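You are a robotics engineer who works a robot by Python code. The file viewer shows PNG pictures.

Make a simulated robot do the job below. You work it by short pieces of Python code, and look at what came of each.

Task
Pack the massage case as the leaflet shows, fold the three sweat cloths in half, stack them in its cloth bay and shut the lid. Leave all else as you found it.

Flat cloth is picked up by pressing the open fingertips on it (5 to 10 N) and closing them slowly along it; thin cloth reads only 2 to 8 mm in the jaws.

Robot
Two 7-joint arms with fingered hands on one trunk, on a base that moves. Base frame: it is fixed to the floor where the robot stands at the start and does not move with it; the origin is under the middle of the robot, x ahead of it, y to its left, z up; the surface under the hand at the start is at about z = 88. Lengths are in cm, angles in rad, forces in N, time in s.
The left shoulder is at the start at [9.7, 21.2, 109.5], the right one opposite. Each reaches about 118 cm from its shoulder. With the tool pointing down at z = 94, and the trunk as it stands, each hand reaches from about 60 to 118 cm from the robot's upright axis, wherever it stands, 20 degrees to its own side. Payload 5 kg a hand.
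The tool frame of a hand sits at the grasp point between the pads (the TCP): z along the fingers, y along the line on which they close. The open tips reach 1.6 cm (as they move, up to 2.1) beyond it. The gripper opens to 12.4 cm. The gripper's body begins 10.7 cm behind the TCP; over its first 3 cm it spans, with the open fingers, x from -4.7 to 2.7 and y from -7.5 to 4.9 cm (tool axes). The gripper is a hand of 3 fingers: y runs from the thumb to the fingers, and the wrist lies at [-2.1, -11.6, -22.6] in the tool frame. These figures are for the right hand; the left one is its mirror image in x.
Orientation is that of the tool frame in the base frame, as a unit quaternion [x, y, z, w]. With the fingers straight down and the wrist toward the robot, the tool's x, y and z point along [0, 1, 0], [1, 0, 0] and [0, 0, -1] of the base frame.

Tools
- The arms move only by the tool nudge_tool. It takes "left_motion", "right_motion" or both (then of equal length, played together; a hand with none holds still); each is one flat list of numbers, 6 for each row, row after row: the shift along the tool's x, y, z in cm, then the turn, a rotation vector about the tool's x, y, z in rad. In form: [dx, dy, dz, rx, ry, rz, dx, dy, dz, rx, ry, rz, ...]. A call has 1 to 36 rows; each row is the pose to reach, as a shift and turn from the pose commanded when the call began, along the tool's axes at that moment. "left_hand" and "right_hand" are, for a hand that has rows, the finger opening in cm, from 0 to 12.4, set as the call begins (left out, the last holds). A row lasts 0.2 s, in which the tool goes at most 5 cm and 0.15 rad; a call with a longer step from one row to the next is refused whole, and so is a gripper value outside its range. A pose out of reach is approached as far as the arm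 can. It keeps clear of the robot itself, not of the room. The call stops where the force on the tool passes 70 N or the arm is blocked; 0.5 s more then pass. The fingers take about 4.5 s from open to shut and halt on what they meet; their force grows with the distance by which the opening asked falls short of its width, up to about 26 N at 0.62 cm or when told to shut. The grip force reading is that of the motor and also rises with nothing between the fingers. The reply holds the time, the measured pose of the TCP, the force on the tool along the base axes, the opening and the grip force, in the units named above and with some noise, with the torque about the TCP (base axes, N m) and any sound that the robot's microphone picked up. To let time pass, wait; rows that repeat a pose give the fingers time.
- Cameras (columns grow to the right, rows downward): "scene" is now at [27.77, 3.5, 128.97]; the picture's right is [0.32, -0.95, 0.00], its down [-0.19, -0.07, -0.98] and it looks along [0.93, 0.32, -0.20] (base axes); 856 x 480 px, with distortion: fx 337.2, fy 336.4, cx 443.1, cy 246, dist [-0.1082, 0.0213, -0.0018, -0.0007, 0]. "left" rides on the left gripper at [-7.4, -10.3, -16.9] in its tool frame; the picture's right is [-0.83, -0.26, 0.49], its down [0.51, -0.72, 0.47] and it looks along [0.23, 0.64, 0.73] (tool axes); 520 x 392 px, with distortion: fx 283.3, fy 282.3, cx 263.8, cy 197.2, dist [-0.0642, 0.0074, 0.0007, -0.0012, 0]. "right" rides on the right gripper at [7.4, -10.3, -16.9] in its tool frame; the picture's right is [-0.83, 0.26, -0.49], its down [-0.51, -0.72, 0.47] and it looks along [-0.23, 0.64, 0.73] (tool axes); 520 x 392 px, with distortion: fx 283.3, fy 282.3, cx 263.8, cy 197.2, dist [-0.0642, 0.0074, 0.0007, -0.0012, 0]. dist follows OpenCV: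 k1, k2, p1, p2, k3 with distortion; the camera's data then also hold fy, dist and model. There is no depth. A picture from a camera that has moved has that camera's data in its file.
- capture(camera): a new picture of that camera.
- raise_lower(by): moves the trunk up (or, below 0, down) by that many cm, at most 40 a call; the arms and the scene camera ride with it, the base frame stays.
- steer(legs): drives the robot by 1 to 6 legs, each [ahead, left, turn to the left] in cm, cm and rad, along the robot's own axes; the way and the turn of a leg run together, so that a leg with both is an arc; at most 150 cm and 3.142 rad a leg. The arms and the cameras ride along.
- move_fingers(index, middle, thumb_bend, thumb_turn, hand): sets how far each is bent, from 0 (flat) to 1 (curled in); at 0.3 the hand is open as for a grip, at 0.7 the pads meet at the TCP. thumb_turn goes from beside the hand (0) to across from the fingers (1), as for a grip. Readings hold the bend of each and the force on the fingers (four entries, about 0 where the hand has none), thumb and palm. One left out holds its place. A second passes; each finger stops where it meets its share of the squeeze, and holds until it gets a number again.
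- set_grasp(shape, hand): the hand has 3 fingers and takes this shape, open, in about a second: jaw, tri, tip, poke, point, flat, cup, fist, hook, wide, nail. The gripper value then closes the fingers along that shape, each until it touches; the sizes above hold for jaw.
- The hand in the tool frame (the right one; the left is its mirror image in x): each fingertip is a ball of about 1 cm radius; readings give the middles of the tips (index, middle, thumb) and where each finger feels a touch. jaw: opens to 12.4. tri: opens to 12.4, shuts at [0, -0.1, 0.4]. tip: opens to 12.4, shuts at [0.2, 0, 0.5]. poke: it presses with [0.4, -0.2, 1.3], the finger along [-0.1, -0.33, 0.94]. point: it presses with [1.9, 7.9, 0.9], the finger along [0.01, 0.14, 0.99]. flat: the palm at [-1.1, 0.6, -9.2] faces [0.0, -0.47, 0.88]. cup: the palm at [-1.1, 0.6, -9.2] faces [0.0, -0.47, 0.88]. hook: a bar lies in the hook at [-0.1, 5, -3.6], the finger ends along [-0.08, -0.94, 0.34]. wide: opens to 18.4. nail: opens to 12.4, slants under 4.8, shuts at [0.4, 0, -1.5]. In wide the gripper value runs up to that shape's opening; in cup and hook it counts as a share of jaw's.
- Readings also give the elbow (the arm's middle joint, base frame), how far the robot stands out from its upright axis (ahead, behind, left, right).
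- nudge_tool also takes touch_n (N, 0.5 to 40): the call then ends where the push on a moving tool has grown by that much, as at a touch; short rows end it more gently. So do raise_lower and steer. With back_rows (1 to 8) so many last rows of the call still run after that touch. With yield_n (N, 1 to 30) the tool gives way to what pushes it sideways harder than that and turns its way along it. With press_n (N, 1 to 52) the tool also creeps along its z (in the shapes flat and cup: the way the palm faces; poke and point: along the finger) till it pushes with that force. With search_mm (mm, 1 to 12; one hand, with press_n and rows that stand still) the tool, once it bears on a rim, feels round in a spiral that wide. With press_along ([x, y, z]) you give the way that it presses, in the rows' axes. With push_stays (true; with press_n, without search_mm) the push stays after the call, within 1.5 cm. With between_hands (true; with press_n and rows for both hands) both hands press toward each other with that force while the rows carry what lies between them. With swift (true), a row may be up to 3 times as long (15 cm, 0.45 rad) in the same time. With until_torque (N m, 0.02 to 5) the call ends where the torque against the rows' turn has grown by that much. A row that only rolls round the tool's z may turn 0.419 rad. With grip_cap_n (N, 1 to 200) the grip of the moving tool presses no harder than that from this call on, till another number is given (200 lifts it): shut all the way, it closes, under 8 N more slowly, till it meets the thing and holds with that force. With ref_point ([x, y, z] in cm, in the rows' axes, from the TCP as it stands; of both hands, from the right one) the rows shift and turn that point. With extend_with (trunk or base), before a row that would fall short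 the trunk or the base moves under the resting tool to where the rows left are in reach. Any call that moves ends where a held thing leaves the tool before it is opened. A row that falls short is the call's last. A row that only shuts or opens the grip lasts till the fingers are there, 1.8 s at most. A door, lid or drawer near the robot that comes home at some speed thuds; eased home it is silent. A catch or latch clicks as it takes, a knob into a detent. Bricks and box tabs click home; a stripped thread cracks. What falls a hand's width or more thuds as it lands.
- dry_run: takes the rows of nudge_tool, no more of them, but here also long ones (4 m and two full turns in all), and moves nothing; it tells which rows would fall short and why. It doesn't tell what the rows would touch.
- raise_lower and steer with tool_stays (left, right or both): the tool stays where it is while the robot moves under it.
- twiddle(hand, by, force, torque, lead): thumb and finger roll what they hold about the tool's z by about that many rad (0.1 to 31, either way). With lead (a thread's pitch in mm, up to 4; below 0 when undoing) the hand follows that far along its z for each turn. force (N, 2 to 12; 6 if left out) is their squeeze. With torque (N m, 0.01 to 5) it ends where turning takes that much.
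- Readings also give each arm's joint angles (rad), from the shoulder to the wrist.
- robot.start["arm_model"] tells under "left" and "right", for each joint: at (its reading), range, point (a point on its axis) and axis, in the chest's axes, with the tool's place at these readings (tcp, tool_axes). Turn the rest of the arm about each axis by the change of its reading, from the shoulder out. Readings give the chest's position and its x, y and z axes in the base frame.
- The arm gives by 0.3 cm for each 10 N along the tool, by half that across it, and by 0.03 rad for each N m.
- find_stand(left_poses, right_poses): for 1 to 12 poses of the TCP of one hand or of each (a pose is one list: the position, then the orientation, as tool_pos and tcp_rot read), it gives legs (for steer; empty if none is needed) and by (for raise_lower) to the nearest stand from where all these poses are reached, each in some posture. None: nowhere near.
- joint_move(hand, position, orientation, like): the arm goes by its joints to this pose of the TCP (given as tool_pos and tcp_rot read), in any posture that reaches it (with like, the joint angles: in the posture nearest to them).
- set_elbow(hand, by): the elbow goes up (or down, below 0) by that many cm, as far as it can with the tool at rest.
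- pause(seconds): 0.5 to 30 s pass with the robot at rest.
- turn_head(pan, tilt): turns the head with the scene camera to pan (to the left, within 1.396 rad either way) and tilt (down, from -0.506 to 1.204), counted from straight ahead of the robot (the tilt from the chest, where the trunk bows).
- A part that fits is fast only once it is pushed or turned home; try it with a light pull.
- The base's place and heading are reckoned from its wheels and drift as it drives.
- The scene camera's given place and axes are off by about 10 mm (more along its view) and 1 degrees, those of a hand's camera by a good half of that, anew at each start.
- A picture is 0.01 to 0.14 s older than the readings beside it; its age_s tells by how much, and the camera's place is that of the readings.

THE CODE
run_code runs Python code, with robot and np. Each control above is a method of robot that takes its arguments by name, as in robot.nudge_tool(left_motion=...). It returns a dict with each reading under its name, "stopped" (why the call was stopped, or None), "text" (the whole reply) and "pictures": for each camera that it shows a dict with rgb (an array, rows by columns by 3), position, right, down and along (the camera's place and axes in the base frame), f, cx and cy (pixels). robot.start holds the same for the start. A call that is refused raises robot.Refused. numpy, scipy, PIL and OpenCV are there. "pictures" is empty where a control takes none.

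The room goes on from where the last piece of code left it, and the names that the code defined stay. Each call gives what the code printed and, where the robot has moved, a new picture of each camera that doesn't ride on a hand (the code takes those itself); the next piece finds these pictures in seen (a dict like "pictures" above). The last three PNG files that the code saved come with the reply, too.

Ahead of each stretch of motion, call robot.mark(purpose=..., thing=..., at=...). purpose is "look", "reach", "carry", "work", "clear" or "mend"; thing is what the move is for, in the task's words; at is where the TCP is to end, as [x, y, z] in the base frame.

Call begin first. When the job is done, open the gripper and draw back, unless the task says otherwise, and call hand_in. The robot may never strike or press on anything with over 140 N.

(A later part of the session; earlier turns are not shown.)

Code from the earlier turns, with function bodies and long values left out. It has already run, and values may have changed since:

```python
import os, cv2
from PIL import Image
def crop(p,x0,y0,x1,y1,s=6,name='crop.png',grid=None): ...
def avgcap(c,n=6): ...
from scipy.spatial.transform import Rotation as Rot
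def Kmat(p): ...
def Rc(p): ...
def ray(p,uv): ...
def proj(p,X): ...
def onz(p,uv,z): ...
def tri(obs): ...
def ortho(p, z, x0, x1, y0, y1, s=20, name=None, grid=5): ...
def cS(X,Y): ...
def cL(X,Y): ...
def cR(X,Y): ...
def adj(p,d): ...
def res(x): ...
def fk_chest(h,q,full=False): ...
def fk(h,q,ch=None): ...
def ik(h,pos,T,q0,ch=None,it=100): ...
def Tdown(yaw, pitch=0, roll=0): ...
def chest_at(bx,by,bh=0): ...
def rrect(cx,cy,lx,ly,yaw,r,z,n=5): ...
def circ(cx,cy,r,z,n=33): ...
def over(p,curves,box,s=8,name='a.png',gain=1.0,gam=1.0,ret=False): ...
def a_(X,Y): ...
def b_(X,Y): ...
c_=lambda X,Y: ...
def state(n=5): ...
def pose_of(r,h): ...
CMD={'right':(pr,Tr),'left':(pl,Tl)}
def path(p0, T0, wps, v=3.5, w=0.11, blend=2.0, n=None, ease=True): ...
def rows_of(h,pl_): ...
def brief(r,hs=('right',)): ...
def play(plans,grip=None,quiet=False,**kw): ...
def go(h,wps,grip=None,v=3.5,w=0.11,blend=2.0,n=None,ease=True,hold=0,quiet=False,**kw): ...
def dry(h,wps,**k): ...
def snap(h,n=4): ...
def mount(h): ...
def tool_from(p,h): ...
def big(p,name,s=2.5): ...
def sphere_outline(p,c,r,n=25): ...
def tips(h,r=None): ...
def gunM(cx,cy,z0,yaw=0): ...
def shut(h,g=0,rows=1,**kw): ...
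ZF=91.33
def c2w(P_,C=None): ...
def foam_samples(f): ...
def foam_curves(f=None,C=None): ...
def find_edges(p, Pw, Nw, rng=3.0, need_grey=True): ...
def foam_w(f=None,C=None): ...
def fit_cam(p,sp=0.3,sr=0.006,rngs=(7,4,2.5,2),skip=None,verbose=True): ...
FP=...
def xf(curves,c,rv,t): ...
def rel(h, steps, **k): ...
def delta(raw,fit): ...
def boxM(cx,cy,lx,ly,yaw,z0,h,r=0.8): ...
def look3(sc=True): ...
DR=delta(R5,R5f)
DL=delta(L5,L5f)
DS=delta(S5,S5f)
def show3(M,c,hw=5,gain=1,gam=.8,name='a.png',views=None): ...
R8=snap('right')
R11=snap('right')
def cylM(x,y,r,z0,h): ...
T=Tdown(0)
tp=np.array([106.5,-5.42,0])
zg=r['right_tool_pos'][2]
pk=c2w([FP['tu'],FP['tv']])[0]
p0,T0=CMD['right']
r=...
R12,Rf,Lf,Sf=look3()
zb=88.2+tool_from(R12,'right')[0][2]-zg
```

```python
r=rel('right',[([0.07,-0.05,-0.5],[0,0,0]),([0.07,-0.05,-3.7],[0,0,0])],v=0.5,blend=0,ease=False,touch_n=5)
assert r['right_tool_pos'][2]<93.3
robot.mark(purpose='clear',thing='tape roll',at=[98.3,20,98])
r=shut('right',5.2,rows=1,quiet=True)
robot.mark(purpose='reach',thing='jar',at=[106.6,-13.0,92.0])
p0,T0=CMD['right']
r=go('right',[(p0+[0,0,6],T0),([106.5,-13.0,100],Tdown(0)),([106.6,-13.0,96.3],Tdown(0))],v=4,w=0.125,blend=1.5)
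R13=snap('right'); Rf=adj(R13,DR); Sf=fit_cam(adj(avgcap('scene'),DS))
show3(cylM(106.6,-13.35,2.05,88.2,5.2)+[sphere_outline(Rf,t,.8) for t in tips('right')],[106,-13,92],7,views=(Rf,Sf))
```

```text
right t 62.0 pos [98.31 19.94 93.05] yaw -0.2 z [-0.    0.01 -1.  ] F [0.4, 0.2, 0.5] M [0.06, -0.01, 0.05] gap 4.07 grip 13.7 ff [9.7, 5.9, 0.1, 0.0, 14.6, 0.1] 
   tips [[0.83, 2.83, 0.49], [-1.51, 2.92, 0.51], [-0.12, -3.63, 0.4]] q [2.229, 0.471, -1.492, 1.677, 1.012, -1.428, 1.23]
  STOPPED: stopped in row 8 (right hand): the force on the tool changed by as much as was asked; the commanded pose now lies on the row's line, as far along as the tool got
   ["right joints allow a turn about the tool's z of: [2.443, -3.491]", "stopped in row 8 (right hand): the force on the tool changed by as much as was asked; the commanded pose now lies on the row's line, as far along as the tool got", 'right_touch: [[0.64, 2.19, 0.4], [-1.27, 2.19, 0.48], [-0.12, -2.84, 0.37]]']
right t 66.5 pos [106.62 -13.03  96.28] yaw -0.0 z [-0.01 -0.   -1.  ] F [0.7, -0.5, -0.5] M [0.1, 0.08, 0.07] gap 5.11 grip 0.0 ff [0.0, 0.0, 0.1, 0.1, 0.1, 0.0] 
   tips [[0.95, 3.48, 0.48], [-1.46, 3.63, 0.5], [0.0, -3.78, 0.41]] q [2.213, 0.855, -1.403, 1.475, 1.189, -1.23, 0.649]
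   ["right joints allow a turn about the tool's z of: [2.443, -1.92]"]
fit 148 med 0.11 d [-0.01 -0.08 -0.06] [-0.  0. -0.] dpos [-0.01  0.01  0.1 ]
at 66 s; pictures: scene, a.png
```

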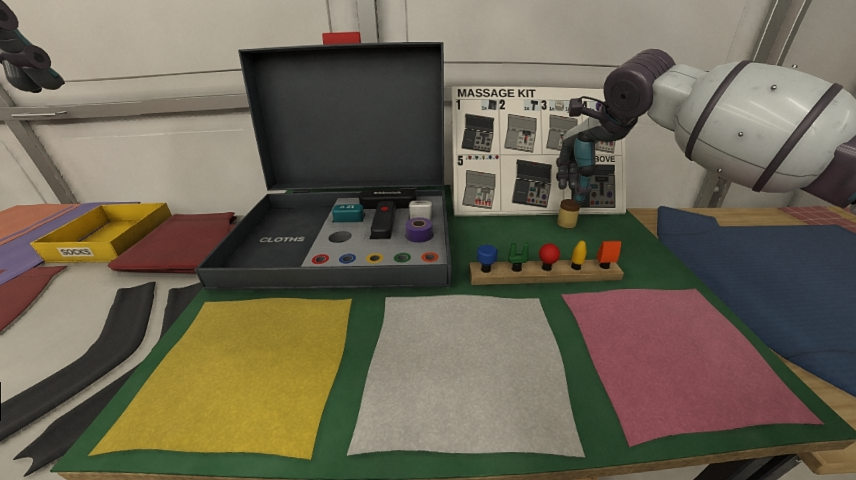

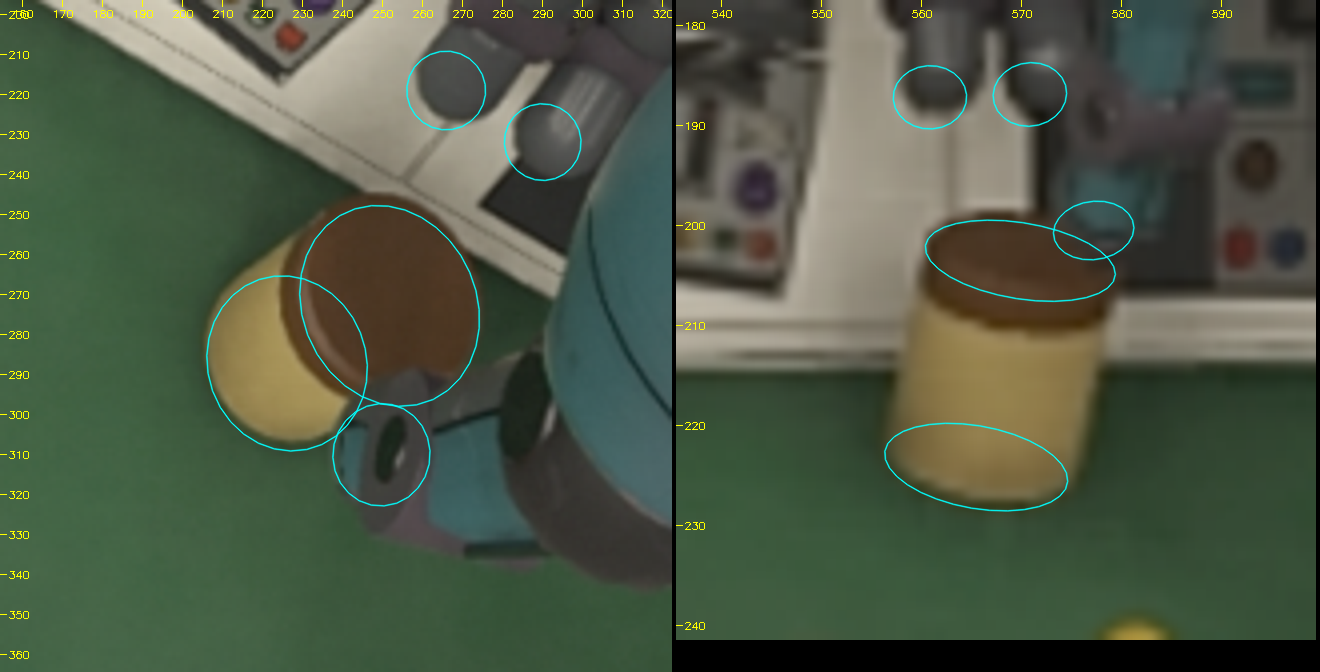

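```python
r=go('right',[([106.8,-12.92,91.95],Tdown(0))],v=2,quiet=True)
r=shut('right',0,rows=1,grip_cap_n=12)
assert 2.9<r['right_finger_gap']<4.4 and r['right_grasp_force']>8
zg=r['right_tool_pos'][2]
pk=c2w([FP['ju'],FP['jv']])[0]; print(pk)
robot.mark(purpose='carry',thing='jar',at=[98.45,35.4,92.8])
p0,T0=CMD['right']
r=go('right',[(p0+[0,0,9],T0),([pk[0]-.03,pk[1]+0.22,101],Tdown(0)),([pk[0]-.03,pk[1]+0.22,95.9],None)],v=4,blend=1.5)
R14,Rf,Lf,Sf=look3()
zb=88.2+tool_from(R14,'right')[0][2]-zg-0.15
show3(cylM(pk[0],pk[1],2.05,zb,5.2)+foam_curves(),[pk[0],pk[1],94])
```

```text
right t 69.2 pos [106.84 -12.85  91.89] yaw 0.0 z [ 0. -0. -1.] F [0.3, -0.2, -0.2] M [0.02, 0.07, 0.02] gap 3.31 grip 12.4 ff [8.2, 3.1, 0.0, 0.0, 11.8, 0.0] 
   tips [[0.86, 2.49, 0.5], [-1.59, 2.68, 0.41], [0.01, -2.9, 0.33]] q [2.168, 0.864, -1.429, 1.492, 1.148, -1.169, 0.682]
   ["right joints allow a turn about the tool's z of: [2.443, -1.92]", 'right_touch: [[0.62, 1.78, 0.49], [-1.15, 1.8, 0.39], [-0.22, -2.12, 0.43]]']
[98.46 35.21 91.33]
right t 73.3 pos [98.44 35.38 96.09] yaw 0.0 z [ 0.  0. -1.] F [0.7, 0.1, -1.2] M [-0.03, 0.11, 0.02] gap 3.27 grip 12.3 ff [8.0, 2.8, 0.0, 0.0, 11.1, 0.0] 
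   tips [[0.86, 2.49, 0.5], [-1.59, 2.68, 0.41], [0.0, -2.89, 0.42]] q [2.279, 0.168, -1.497, 1.452, 1.026, -1.478, 1.29]
   ["right joints allow a turn about the tool's z of: [1.745, -2.443]", 'right_touch: [[0.68, 1.76, 0.45], [-1.25, 1.92, 0.32], [-0.18, -2.12, 0.37]]']
fit 58 med 0.15 d [-0.25 -0.15 -0.26] [ 0.  0. -0.] dpos [-0.12  0.35  0.13]
fit 116 med 0.08 d [-0.01  0.09  0.13] [ 0.  0. -0.] dpos [ 0.02  0.08 -0.13]
fit 104 med 0.07 d [ 0.06 -0.01 -0.02] [ 0. -0. -0.] dpos [-0.01 -0.06  0.02]
at 73 s; pictures: scene, a.png
```

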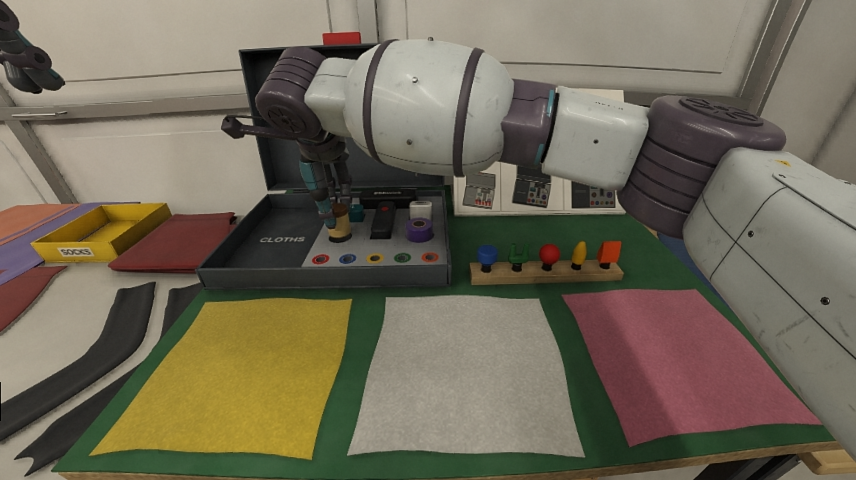

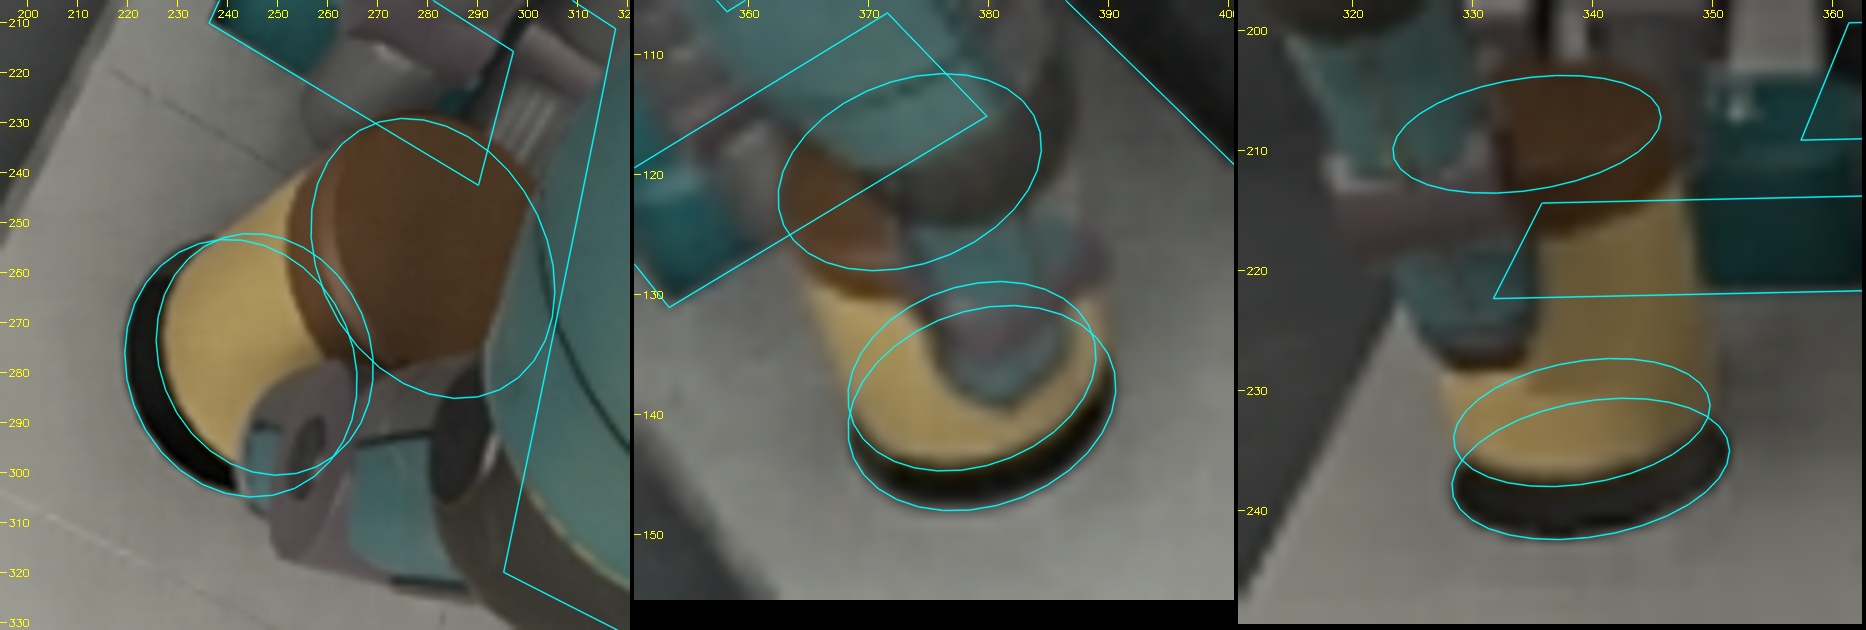

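```python
r=rel('right',[([0.0,-0.03,-0.5],[0,0,0]),([0.0,-0.03,-3.9],[0,0,0])],v=0.5,blend=0,ease=False,touch_n=5)
assert r['right_tool_pos'][2]<93.2
robot.mark(purpose='clear',thing='jar',at=[98.4,35.4,98])
r=shut('right',4.4,rows=1,quiet=True)
robot.mark(purpose='reach',thing='orange wedge head',at=[88.5,-13.6,93.2])
p0,T0=CMD['right']
r=go('right',[(p0+[0,0,7],T0),([88.5,-13.6,101.5],Tdown(0)),([88.5,-13.6,98],Tdown(0))],v=4,w=0.125,blend=1.5)
R15=snap('right'); Rf=adj(R15,DR); Sf=fit_cam(adj(avgcap('scene'),DS))
HP={'blue':(88.7,7.95),'green':(88.62,2.5),'red':(88.57,-2.95),'yellow':(88.55,-8.4),'orange':(88.5,-13.85)}
def wedgeM(x,y,z0=0,yaw=-0.5): return [rrect(x,y,2.0,3.3,yaw,.01,91.0+z0),rrect(x,y,.4,3.3,yaw,.01,94.9+z0)]
M=[circ(*HP[k],0.72,89.6) for k in HP]+wedgeM(*HP['orange'])+[sphere_outline(Rf,[*HP['red'],92.7],1.8)]
show3(M+[sphere_outline(Rf,t,.8) for t in tips('right')],[88.5,-9,93],9,views=(Rf,Sf)); big(R15,'b.png',2.5)
```

```text
right t 75.5 pos [98.39 35.37 92.84] yaw -0.0 z [ 0.  0. -1.] F [0.2, 0.2, 0.9] M [0.02, -0.02, 0.02] gap 3.27 grip 12.1 ff [9.2, 2.7, 0.0, 0.0, 11.4, 0.1] 
   tips [[0.86, 2.49, 0.5], [-1.63, 2.62, 0.41], [0.15, -2.86, 0.46]] q [2.246, 0.171, -1.52, 1.466, 0.993, -1.456, 1.314]
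  STOPPED: stopped in row 8 (right hand): the force on the tool changed by as much as was asked; the commanded pose now lies on the row's line, as far along as the tool got
   ["right joints allow a turn about the tool's z of: [1.745, -2.443]", "stopped in row 8 (right hand): the force on the tool changed by as much as was asked; the commanded pose now lies on the row's line, as far along as the tool got", 'right_touch: [[0.63, 1.69, 0.4], [-1.23, 1.88, 0.41], [-0.05, -2.09, 0.36]]']
right t 80.8 pos [ 88.55 -13.58  98.07] yaw -0.0 z [ 0.  0. -1.] F [0.1, 0.1, -0.2] M [-0.03, 0.02, 0.0] gap 4.26 grip 0.1 ff [0.0, 0.0, 0.0, 0.0, 0.0, 0.0] 
   tips [[0.85, 3.16, 0.54], [-1.54, 3.11, 0.41], [0.1, -3.34, 0.42]] q [2.243, 1.161, -1.384, 2.005, 1.201, -1.34, 0.866]
   ["right joints allow a turn about the tool's z of: [2.443, -3.491]"]
fit 129 med 0.1 d [-0.03  0.05 -0.06] [ 0.  0. -0.] dpos [-0.07  0.04 -0.  ]
at 81 s; pictures: scene, a.png, b.png
```

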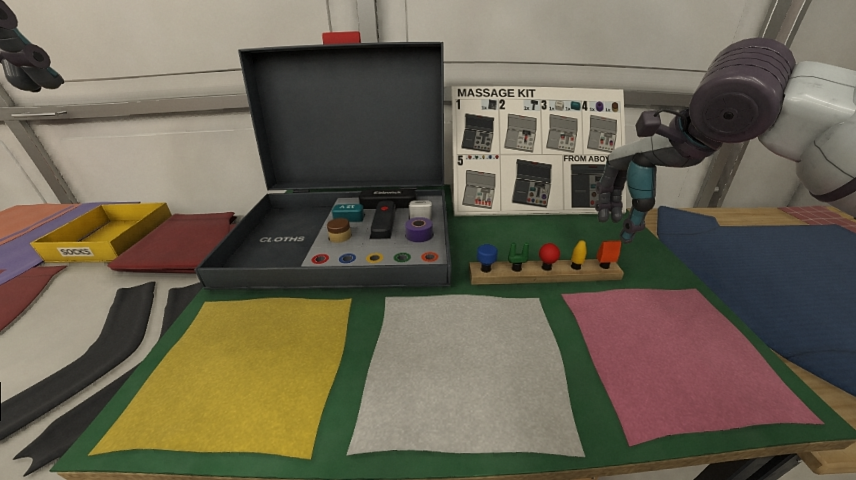

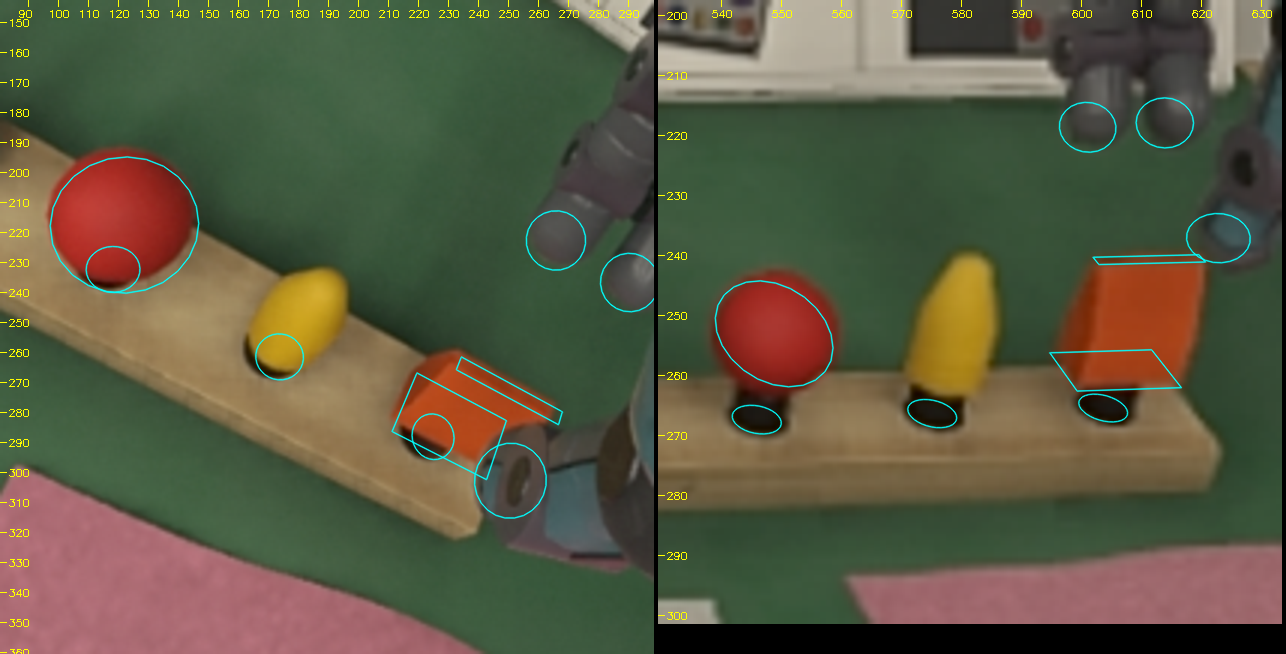

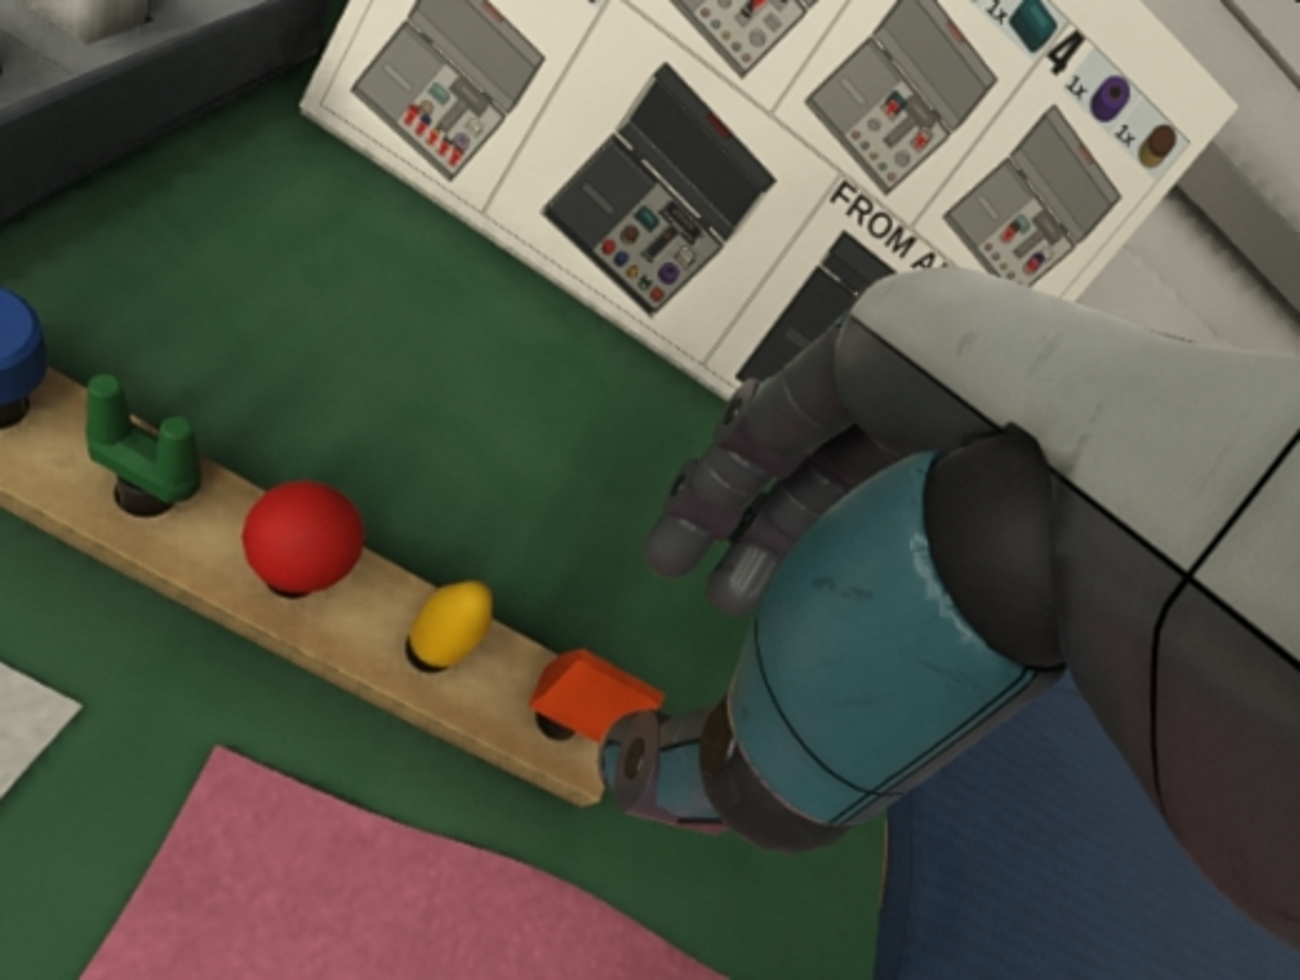

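```python
r=go('right',[([88.65,-13.45,92.9],Tdown(-0.5))],v=1.8,grip=2.8,quiet=True)
r=shut('right',0,rows=1,grip_cap_n=10)
zg=r['right_tool_pos'][2]
R16=snap('right'); crop(R16,200,190,330,330,7,'a.png',10); S=avgcap('scene'); crop(S,570,210,660,290,10,'b.png',10)
```

```text
right t 83.7 pos [ 88.67 -13.42  92.92] yaw -0.5 z [-0.01  0.   -1.  ] F [0.2, -0.3, -0.1] M [0.07, 0.02, 0.05] gap 0.92 grip 10.3 ff [6.4, 3.6, 0.1, 0.0, 10.0, 0.0] 
   tips [[0.77, 1.3, 0.49], [-1.59, 1.32, 0.48], [-0.02, -1.74, 0.38]] q [2.183, 1.166, -1.428, 2.019, 1.133, -1.279, 0.908]
   ["right joints allow a turn about the tool's z of: [2.443, -3.665]", 'right_touch: [[0.82, 0.54, 0.67], [-1.62, 0.6, 0.51], [0.03, -1.07, 0.55]]']
at 84 s; pictures: scene, a.png, b.png
```

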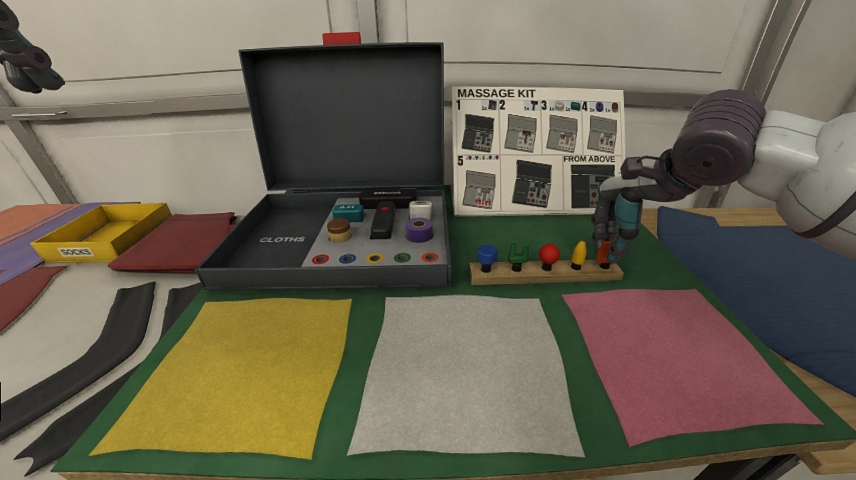

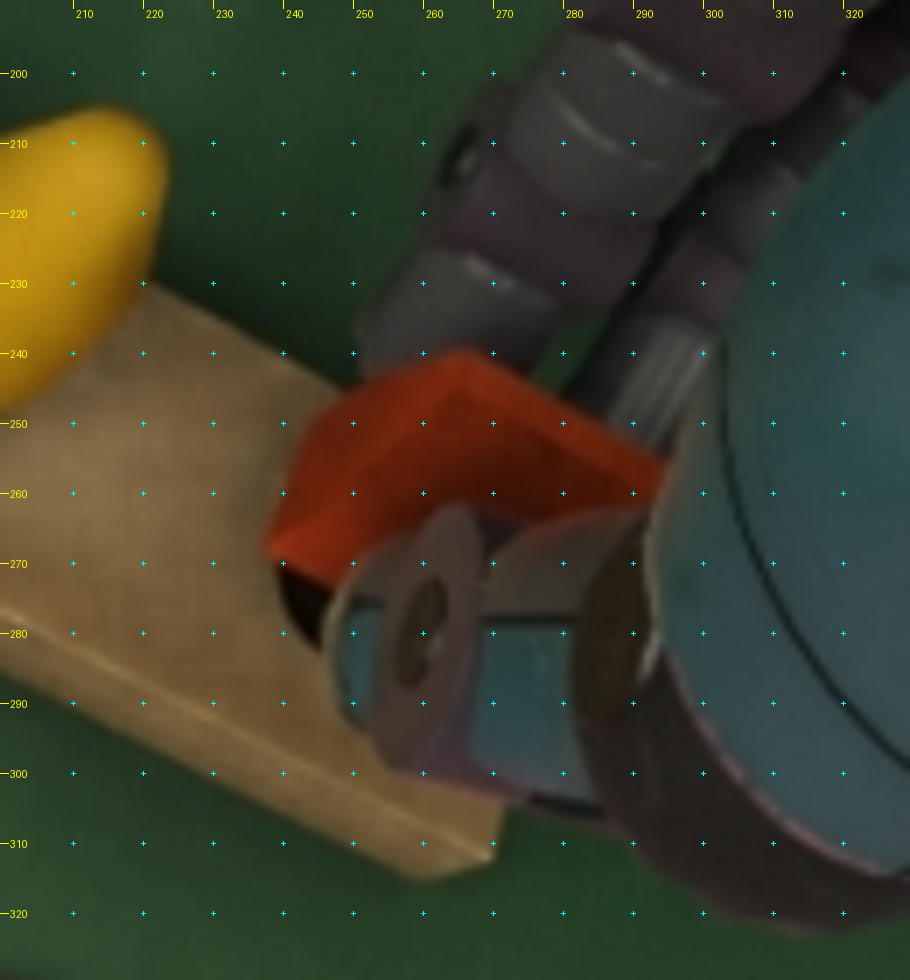

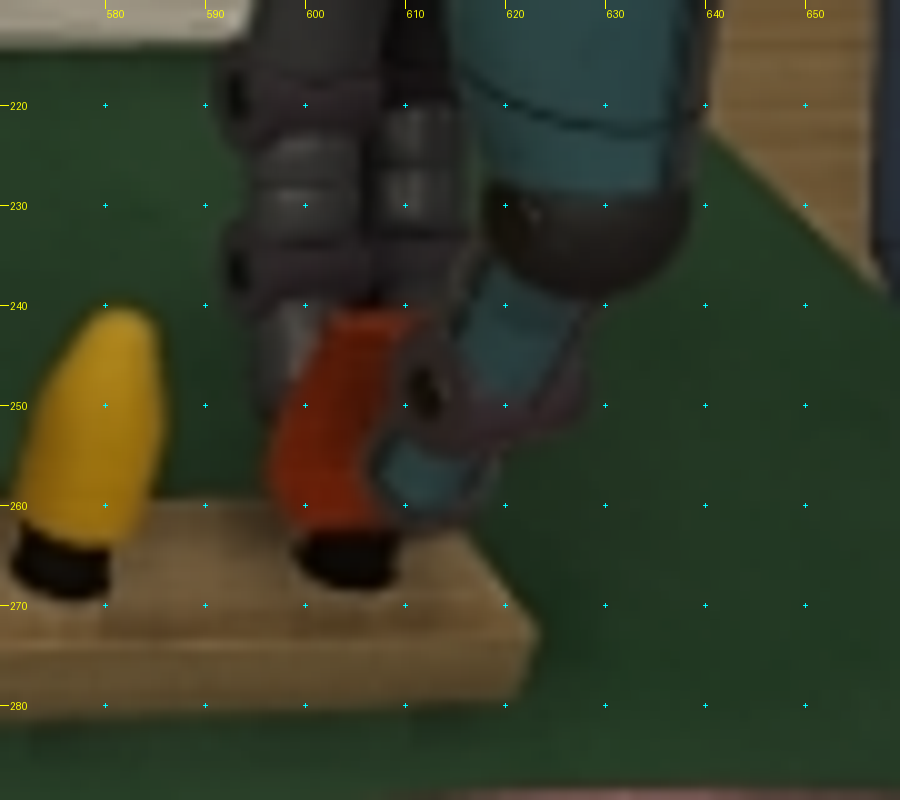

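```python
HV={'red':'v_r','blue':'v_b','green':'v_g','orange':'v_o'}
def hole(k): return c2w([0,FP[HV[k]] if k in HV else 0])[0]
def carry_head(k,off,zh,yaw=-0.5,lift=8.3):
    pk=hole(k); p0,T0=CMD['right']
    tgt=np.array([pk[0]+off[0],pk[1]+off[1],zh])
    robot.mark(purpose='carry',thing=k+' head',at=[round(float(tgt[0]),1),round(float(tgt[1]),1),round(zh-3.1,1)])
    pre=[(p0+[0,0,z],T0) for z in (0.4,1.1,2.2)]
    pl_=pre+path(p0+[0,0,2.2],T0,[(p0+[0,0,lift+0.7],T0),(np.r_[tgt[:2],p0[2]+lift+0.5],Tdown(yaw)),(tgt,None)],v=4,w=0.12,blend=1.3)
    return play({'right':pl_}),pk
r,pk=carry_head('orange',(0.05,0.3),96.8)
R17,Rf,Lf,Sf=look3()
def stemM(x,y,z0,h=2.7,r=.72): return [circ(x,y,r,z0),circ(x,y,r,z0+h)]
dz=tool_from(R17,'right')[0][2]-zg
show3(stemM(pk[0],pk[1],88.3+dz)+wedgeM(pk[0],pk[1],dz+.1)+[circ(pk[0],pk[1],.85,ZF)],[pk[0],pk[1],94.5],4.5,gam=.6)
```

```text
right t 87.5 pos [90.63 18.03 96.64] yaw -0.5 z [ 0. -0. -1.] F [0.9, -0.5, -0.5] M [0.08, 0.12, 0.07] gap 0.94 grip 10.1 ff [7.0, 3.1, 0.0, 0.0, 10.0, 0.0] 
   tips [[0.77, 1.3, 0.49], [-1.59, 1.32, 0.48], [0.08, -1.87, 0.45]] q [2.279, 0.557, -1.471, 1.899, 1.056, -1.539, 1.332]
   ["right joints allow a turn about the tool's z of: [2.269, -3.84]", 'right_touch: [[0.91, 0.62, 0.6], [-1.56, 0.47, 0.64], [0.12, -0.91, 0.59]]']
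fit 133 med 0.13 d [-0.16  0.1  -0.13] [ 0.  0. -0.] dpos [-0.2   0.11 -0.03]
fit 142 med 0.11 d [0.05 0.11 0.06] [ 0. -0. -0.] dpos [-0.05  0.03 -0.12]
fit 104 med 0.12 d [-0.   -0.04 -0.01] [-0. -0. -0.] dpos [0.02 0.   0.04]
at 88 s; pictures: scene, a.png
```

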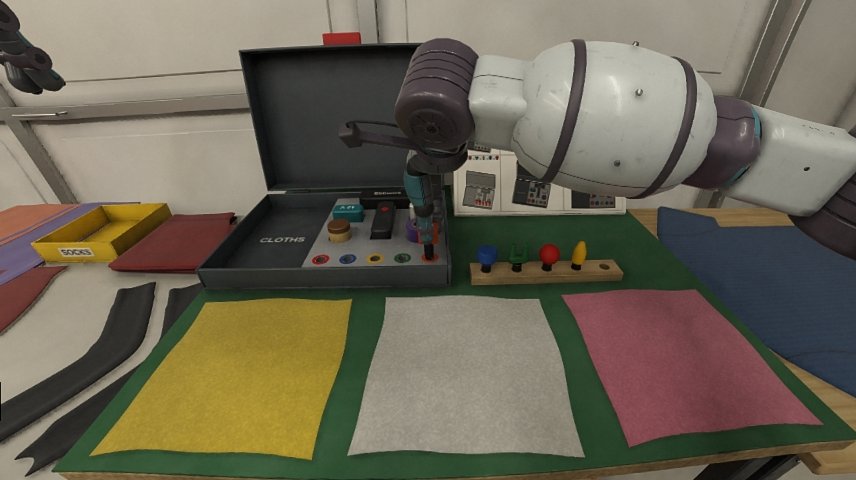

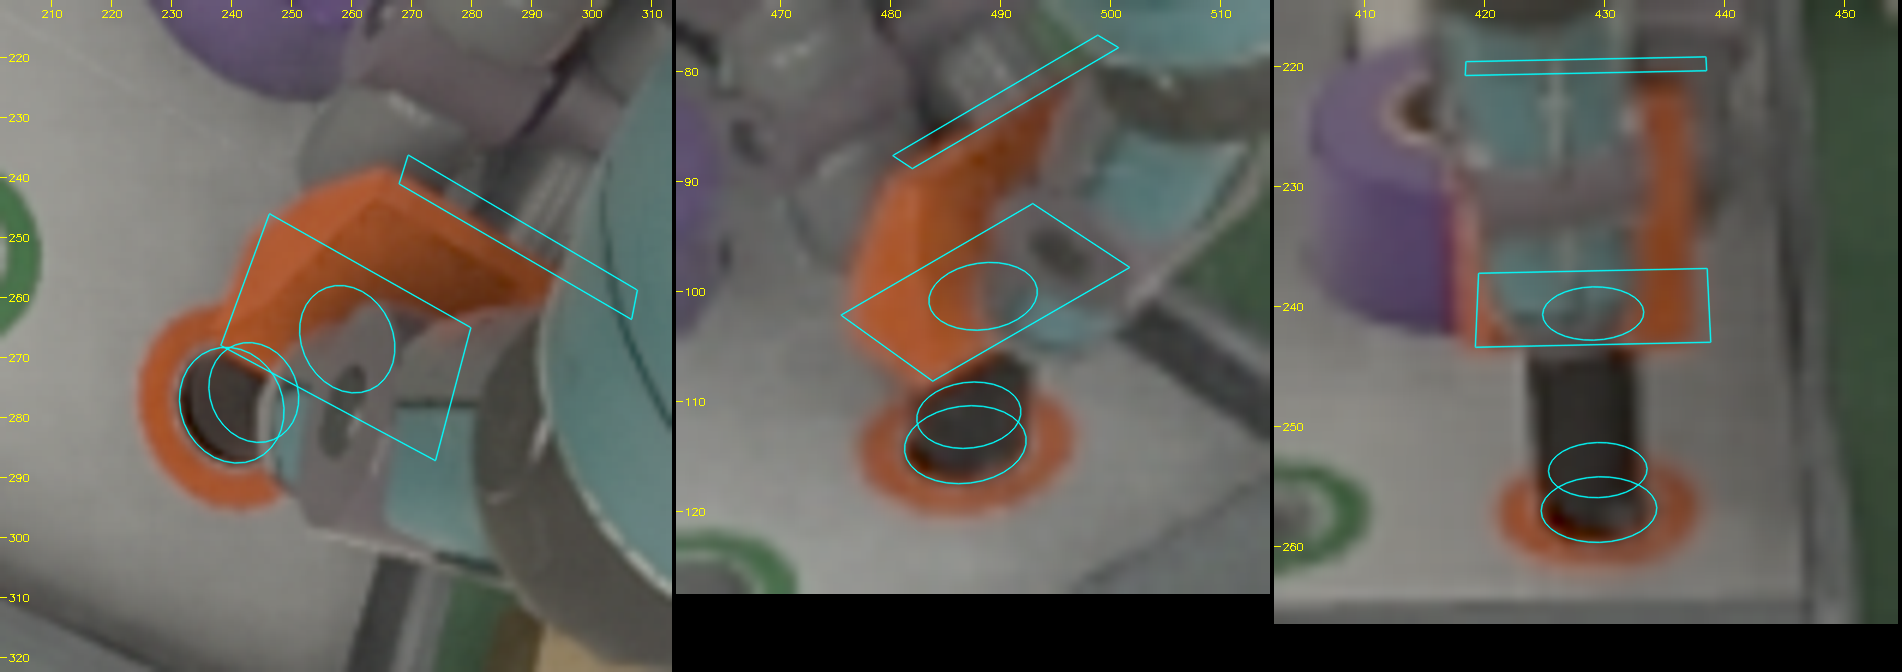

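```python
def stemview(pk,zb,dx=0,dy=0,tx=0,ty=0,r=.76,name='a.png'):
    b=np.array([pk[0]+dx,pk[1]+dy,zb]); t=b+[tx,ty,2.6]
    rows=[]
    for M_ in (False,True):
        ims=[]
        for p in (Rf,Lf,Sf):
            M=[]
            if M_:
                d=b-p['position']; a=np.cross(d,[0,0,1.]); a/=np.linalg.norm(a)
                M=[circ(b[0],b[1],r,zb),np.array([b+r*a,t+r*a]),np.array([b-r*a,t-r*a]),circ(pk[0],pk[1],1.49,ZF)]
            c=np.array([pk[0],pk[1],92.6]); uv=proj(p,c); k=p['f']/((c-p['position'])@Rc(p))[2]; w=int(2.4*k); s=int(round(560/(2*w)))
            H,W=p['rgb'].shape[:2]; x0=int(np.clip(uv[0]-w,0,W-2*w)); y0=int(np.clip(uv[1]-w,0,H-2*w))
            im=over(p,M,(x0,y0,x0+2*w,y0+2*w),s,None,1.5,.6,True); ims.append(cv2.resize(im,(560,560)))
        rows.append(np.hstack(ims))
    Image.fromarray(np.vstack(rows)).save(name)
stemview(pk,88.3+dz,-0.2,0.17)
```

```text
at 88 s; pictures: a.png
```

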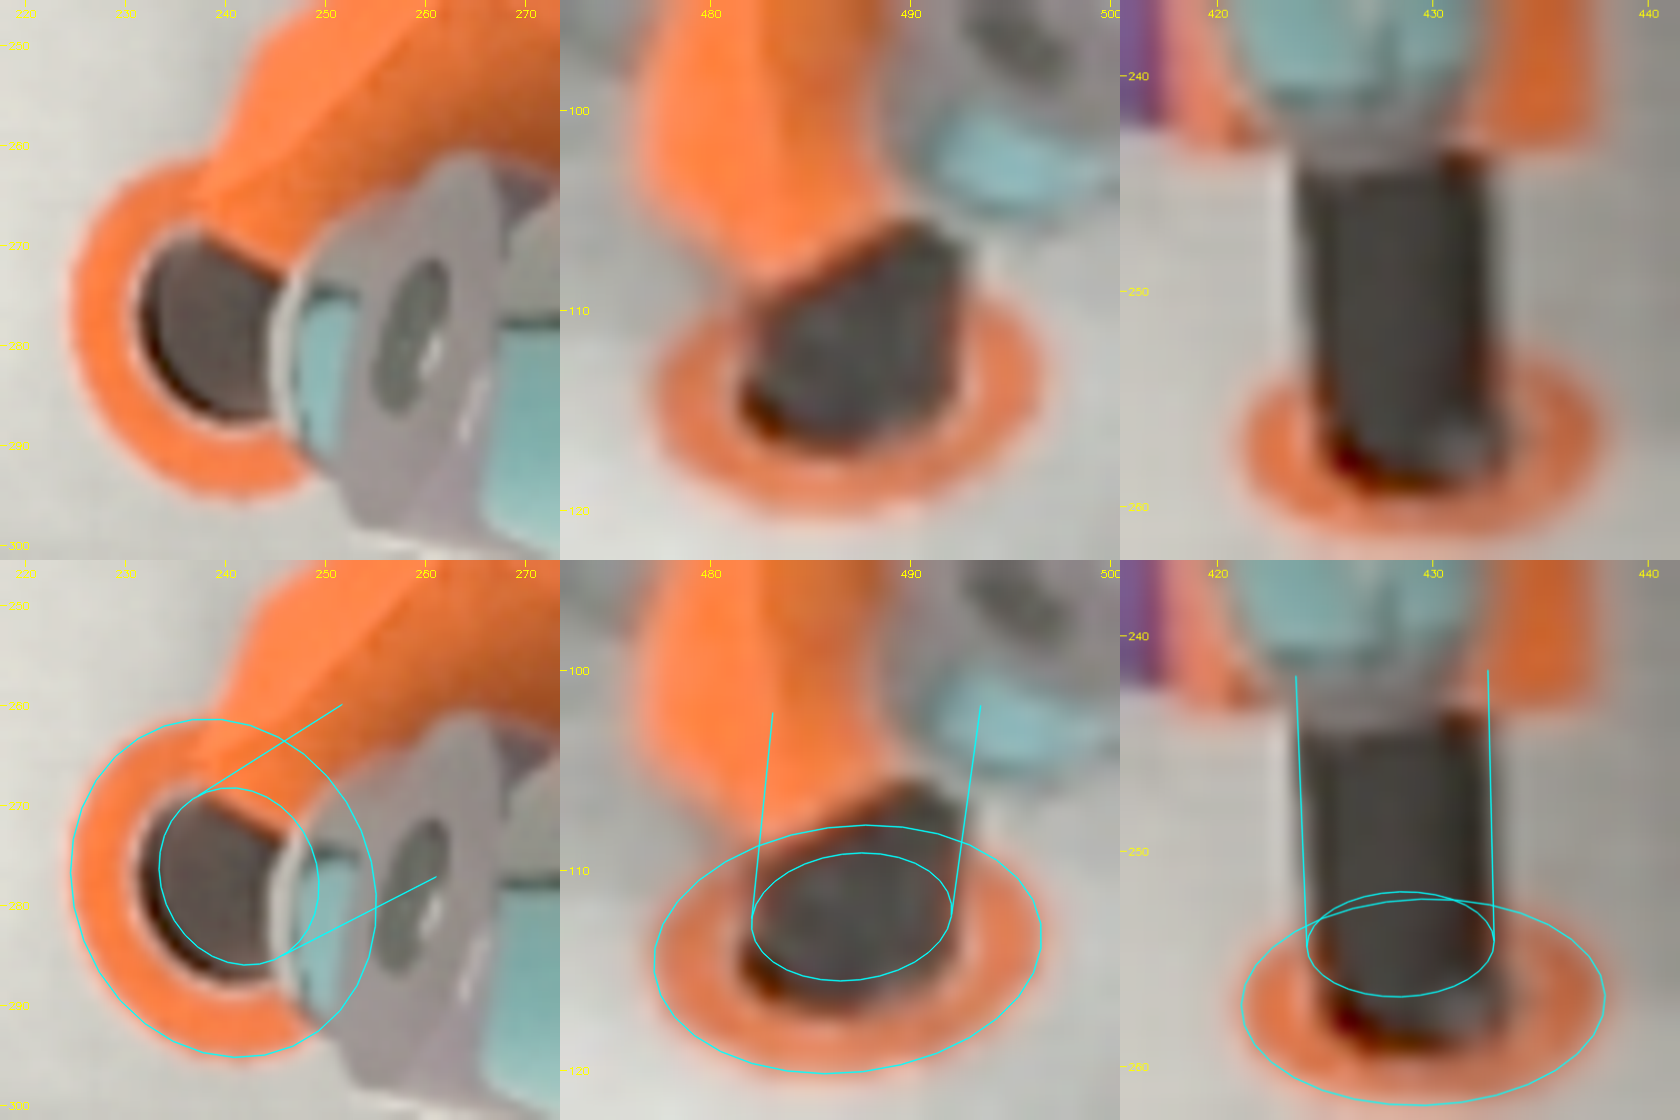

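```python
def insert(dx,dy,depth=3.5,rv=[0,0,0],tn=4):
    p0,T0=CMD['right']; T=Rot.from_rotvec(np.radians(rv)).as_matrix()@T0
    zs=[0.1,0.2]+list(np.arange(0.55,depth+0.01,0.42))
    return play({'right':[(p0+[dx,dy,-z],T) for z in zs]},touch_n=tn)
r=insert(0.23,-0.16)
R8=snap('right'); crop(R8,180,190,330,340,6,'a.png')
```

```text
right t 90.2 pos [90.86 17.82 93.78] yaw -0.5 z [ 0. -0. -1.] F [0.9, -0.4, 0.4] M [0.05, 0.13, 0.05] gap 0.99 grip 10.2 ff [7.1, 3.6, 0.0, 0.0, 10.5, 0.1] 
   tips [[0.77, 1.3, 0.49], [-1.59, 1.32, 0.48], [0.09, -1.78, 0.39]] q [2.236, 0.562, -1.482, 1.904, 1.012, -1.52, 1.339]
  STOPPED: stopped in row 10 (right hand): the force on the tool changed by as much as was asked; the commanded pose now lies on the row's line, as far along as the tool got
   ["right joints allow a turn about the tool's z of: [2.269, -4.014]", "stopped in row 10 (right hand): the force on the tool changed by as much as was asked; the commanded pose now lies on the row's line, as far along as the tool got", 'right_touch: [[1.0, 0.55, 0.57], [-1.48, 0.49, 0.61], [0.18, -1.01, 0.63]]']
at 90 s; pictures: scene, a.png
```

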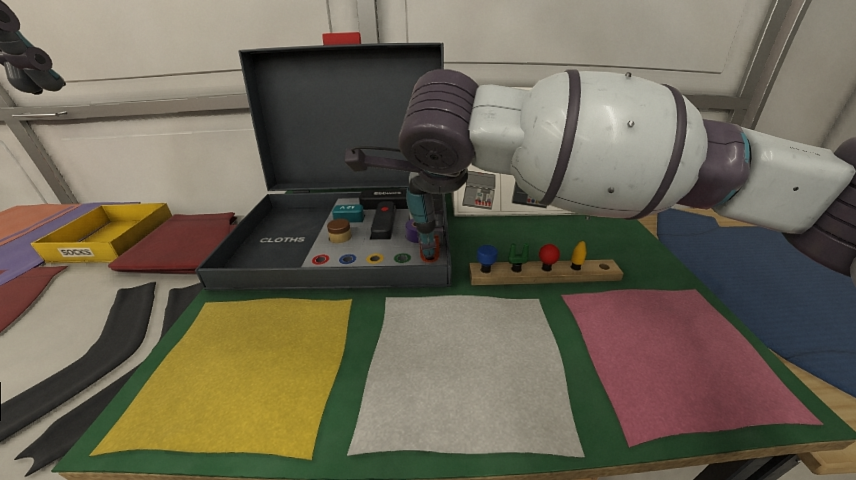

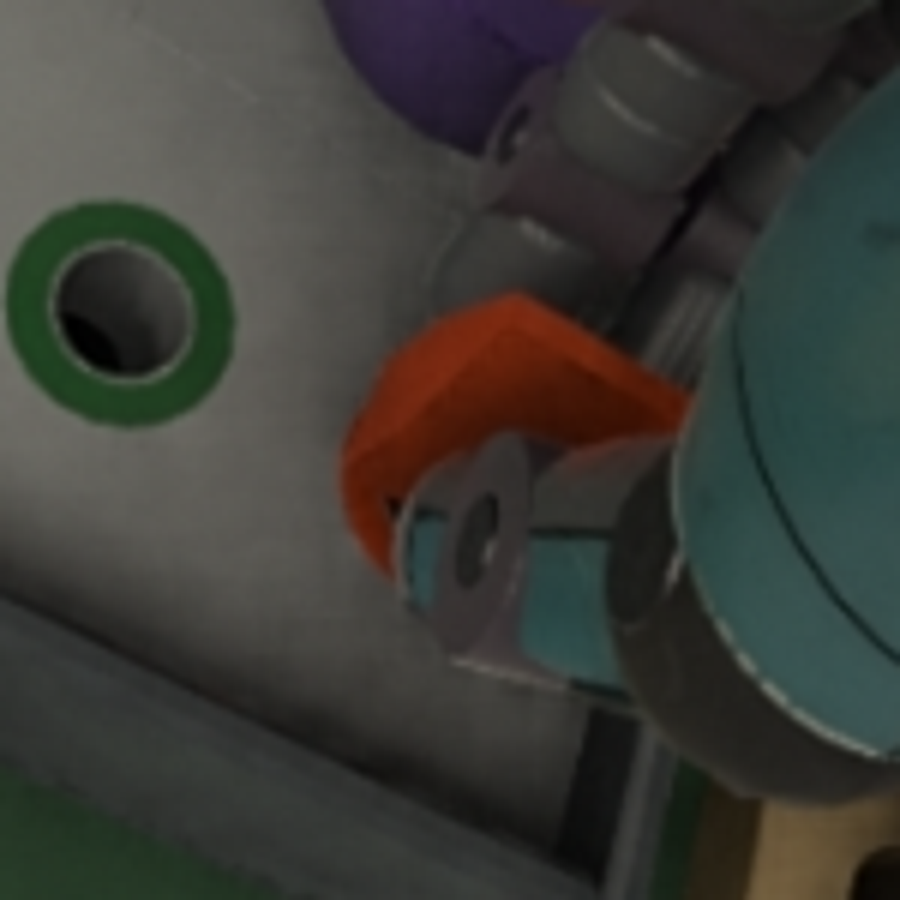

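```python
def release_to(prev,k,tgt,g,zh=97.5,yaw=-0.5,g2=None):
    p0,T0=CMD['right']
    robot.mark(purpose='clear',thing=prev+' head',at=[round(float(p0[0]),1),round(float(p0[1]),1),99])
    shut('right',g,rows=1,quiet=True)
    robot.mark(purpose='reach',thing=k+' head',at=[round(float(t),1) for t in tgt])
    p0,T0=CMD['right']
    return go('right',[(p0+[0,0,6.3],T0),([tgt[0],tgt[1],100.3],Tdown(yaw)),([tgt[0],tgt[1],zh],None)],v=3.8,w=0.125,blend=1.2,grip=g2)
r=release_to('orange','green fork',[88.75,2.95,92.0],2.6)
R18=snap('right'); Rf=adj(R18,DR); Sf=fit_cam(adj(avgcap('scene'),DS))
def forkM(x,y,z0=0,yaw=-0.5): return [rrect(x,y,1.2,3.3,yaw,.5,91.1+z0),rrect(x,y,1.2,3.3,yaw,.5,92.0+z0),circ(x,y+1.1,.42,94.7+z0),circ(x,y-1.1,.42,94.7+z0)]
M=forkM(88.72,2.6)+[circ(88.72,2.6,.78,89.6),circ(88.8,8.05,1.7,93.7),circ(88.8,8.05,.78,89.6)]
show3(M+[sphere_outline(Rf,t,.8) for t in tips('right')],[88.5,4,93],7,views=(Rf,Sf)); 
```

```text
right t 93.7 pos [88.84  2.99 97.52] yaw -0.5 z [ 0. -0. -1.] F [-0.2, 0.0, -0.1] M [0.04, -0.04, 0.04] gap 2.46 grip 0.0 ff [0.0, 0.0, 0.0, 0.0, 0.0, 0.0] 
   tips [[0.86, 2.21, 0.51], [-1.57, 2.21, 0.48], [-0.03, -2.44, 0.42]] q [2.25, 0.869, -1.414, 2.033, 1.1, -1.475, 1.164]
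   ["right joints allow a turn about the tool's z of: [2.269, -3.84]"]
fit 113 med 0.11 d [-0.02  0.02 -0.06] [0. 0. 0.] dpos [-0.06  0.02  0.02]
at 94 s; pictures: scene, a.png
```

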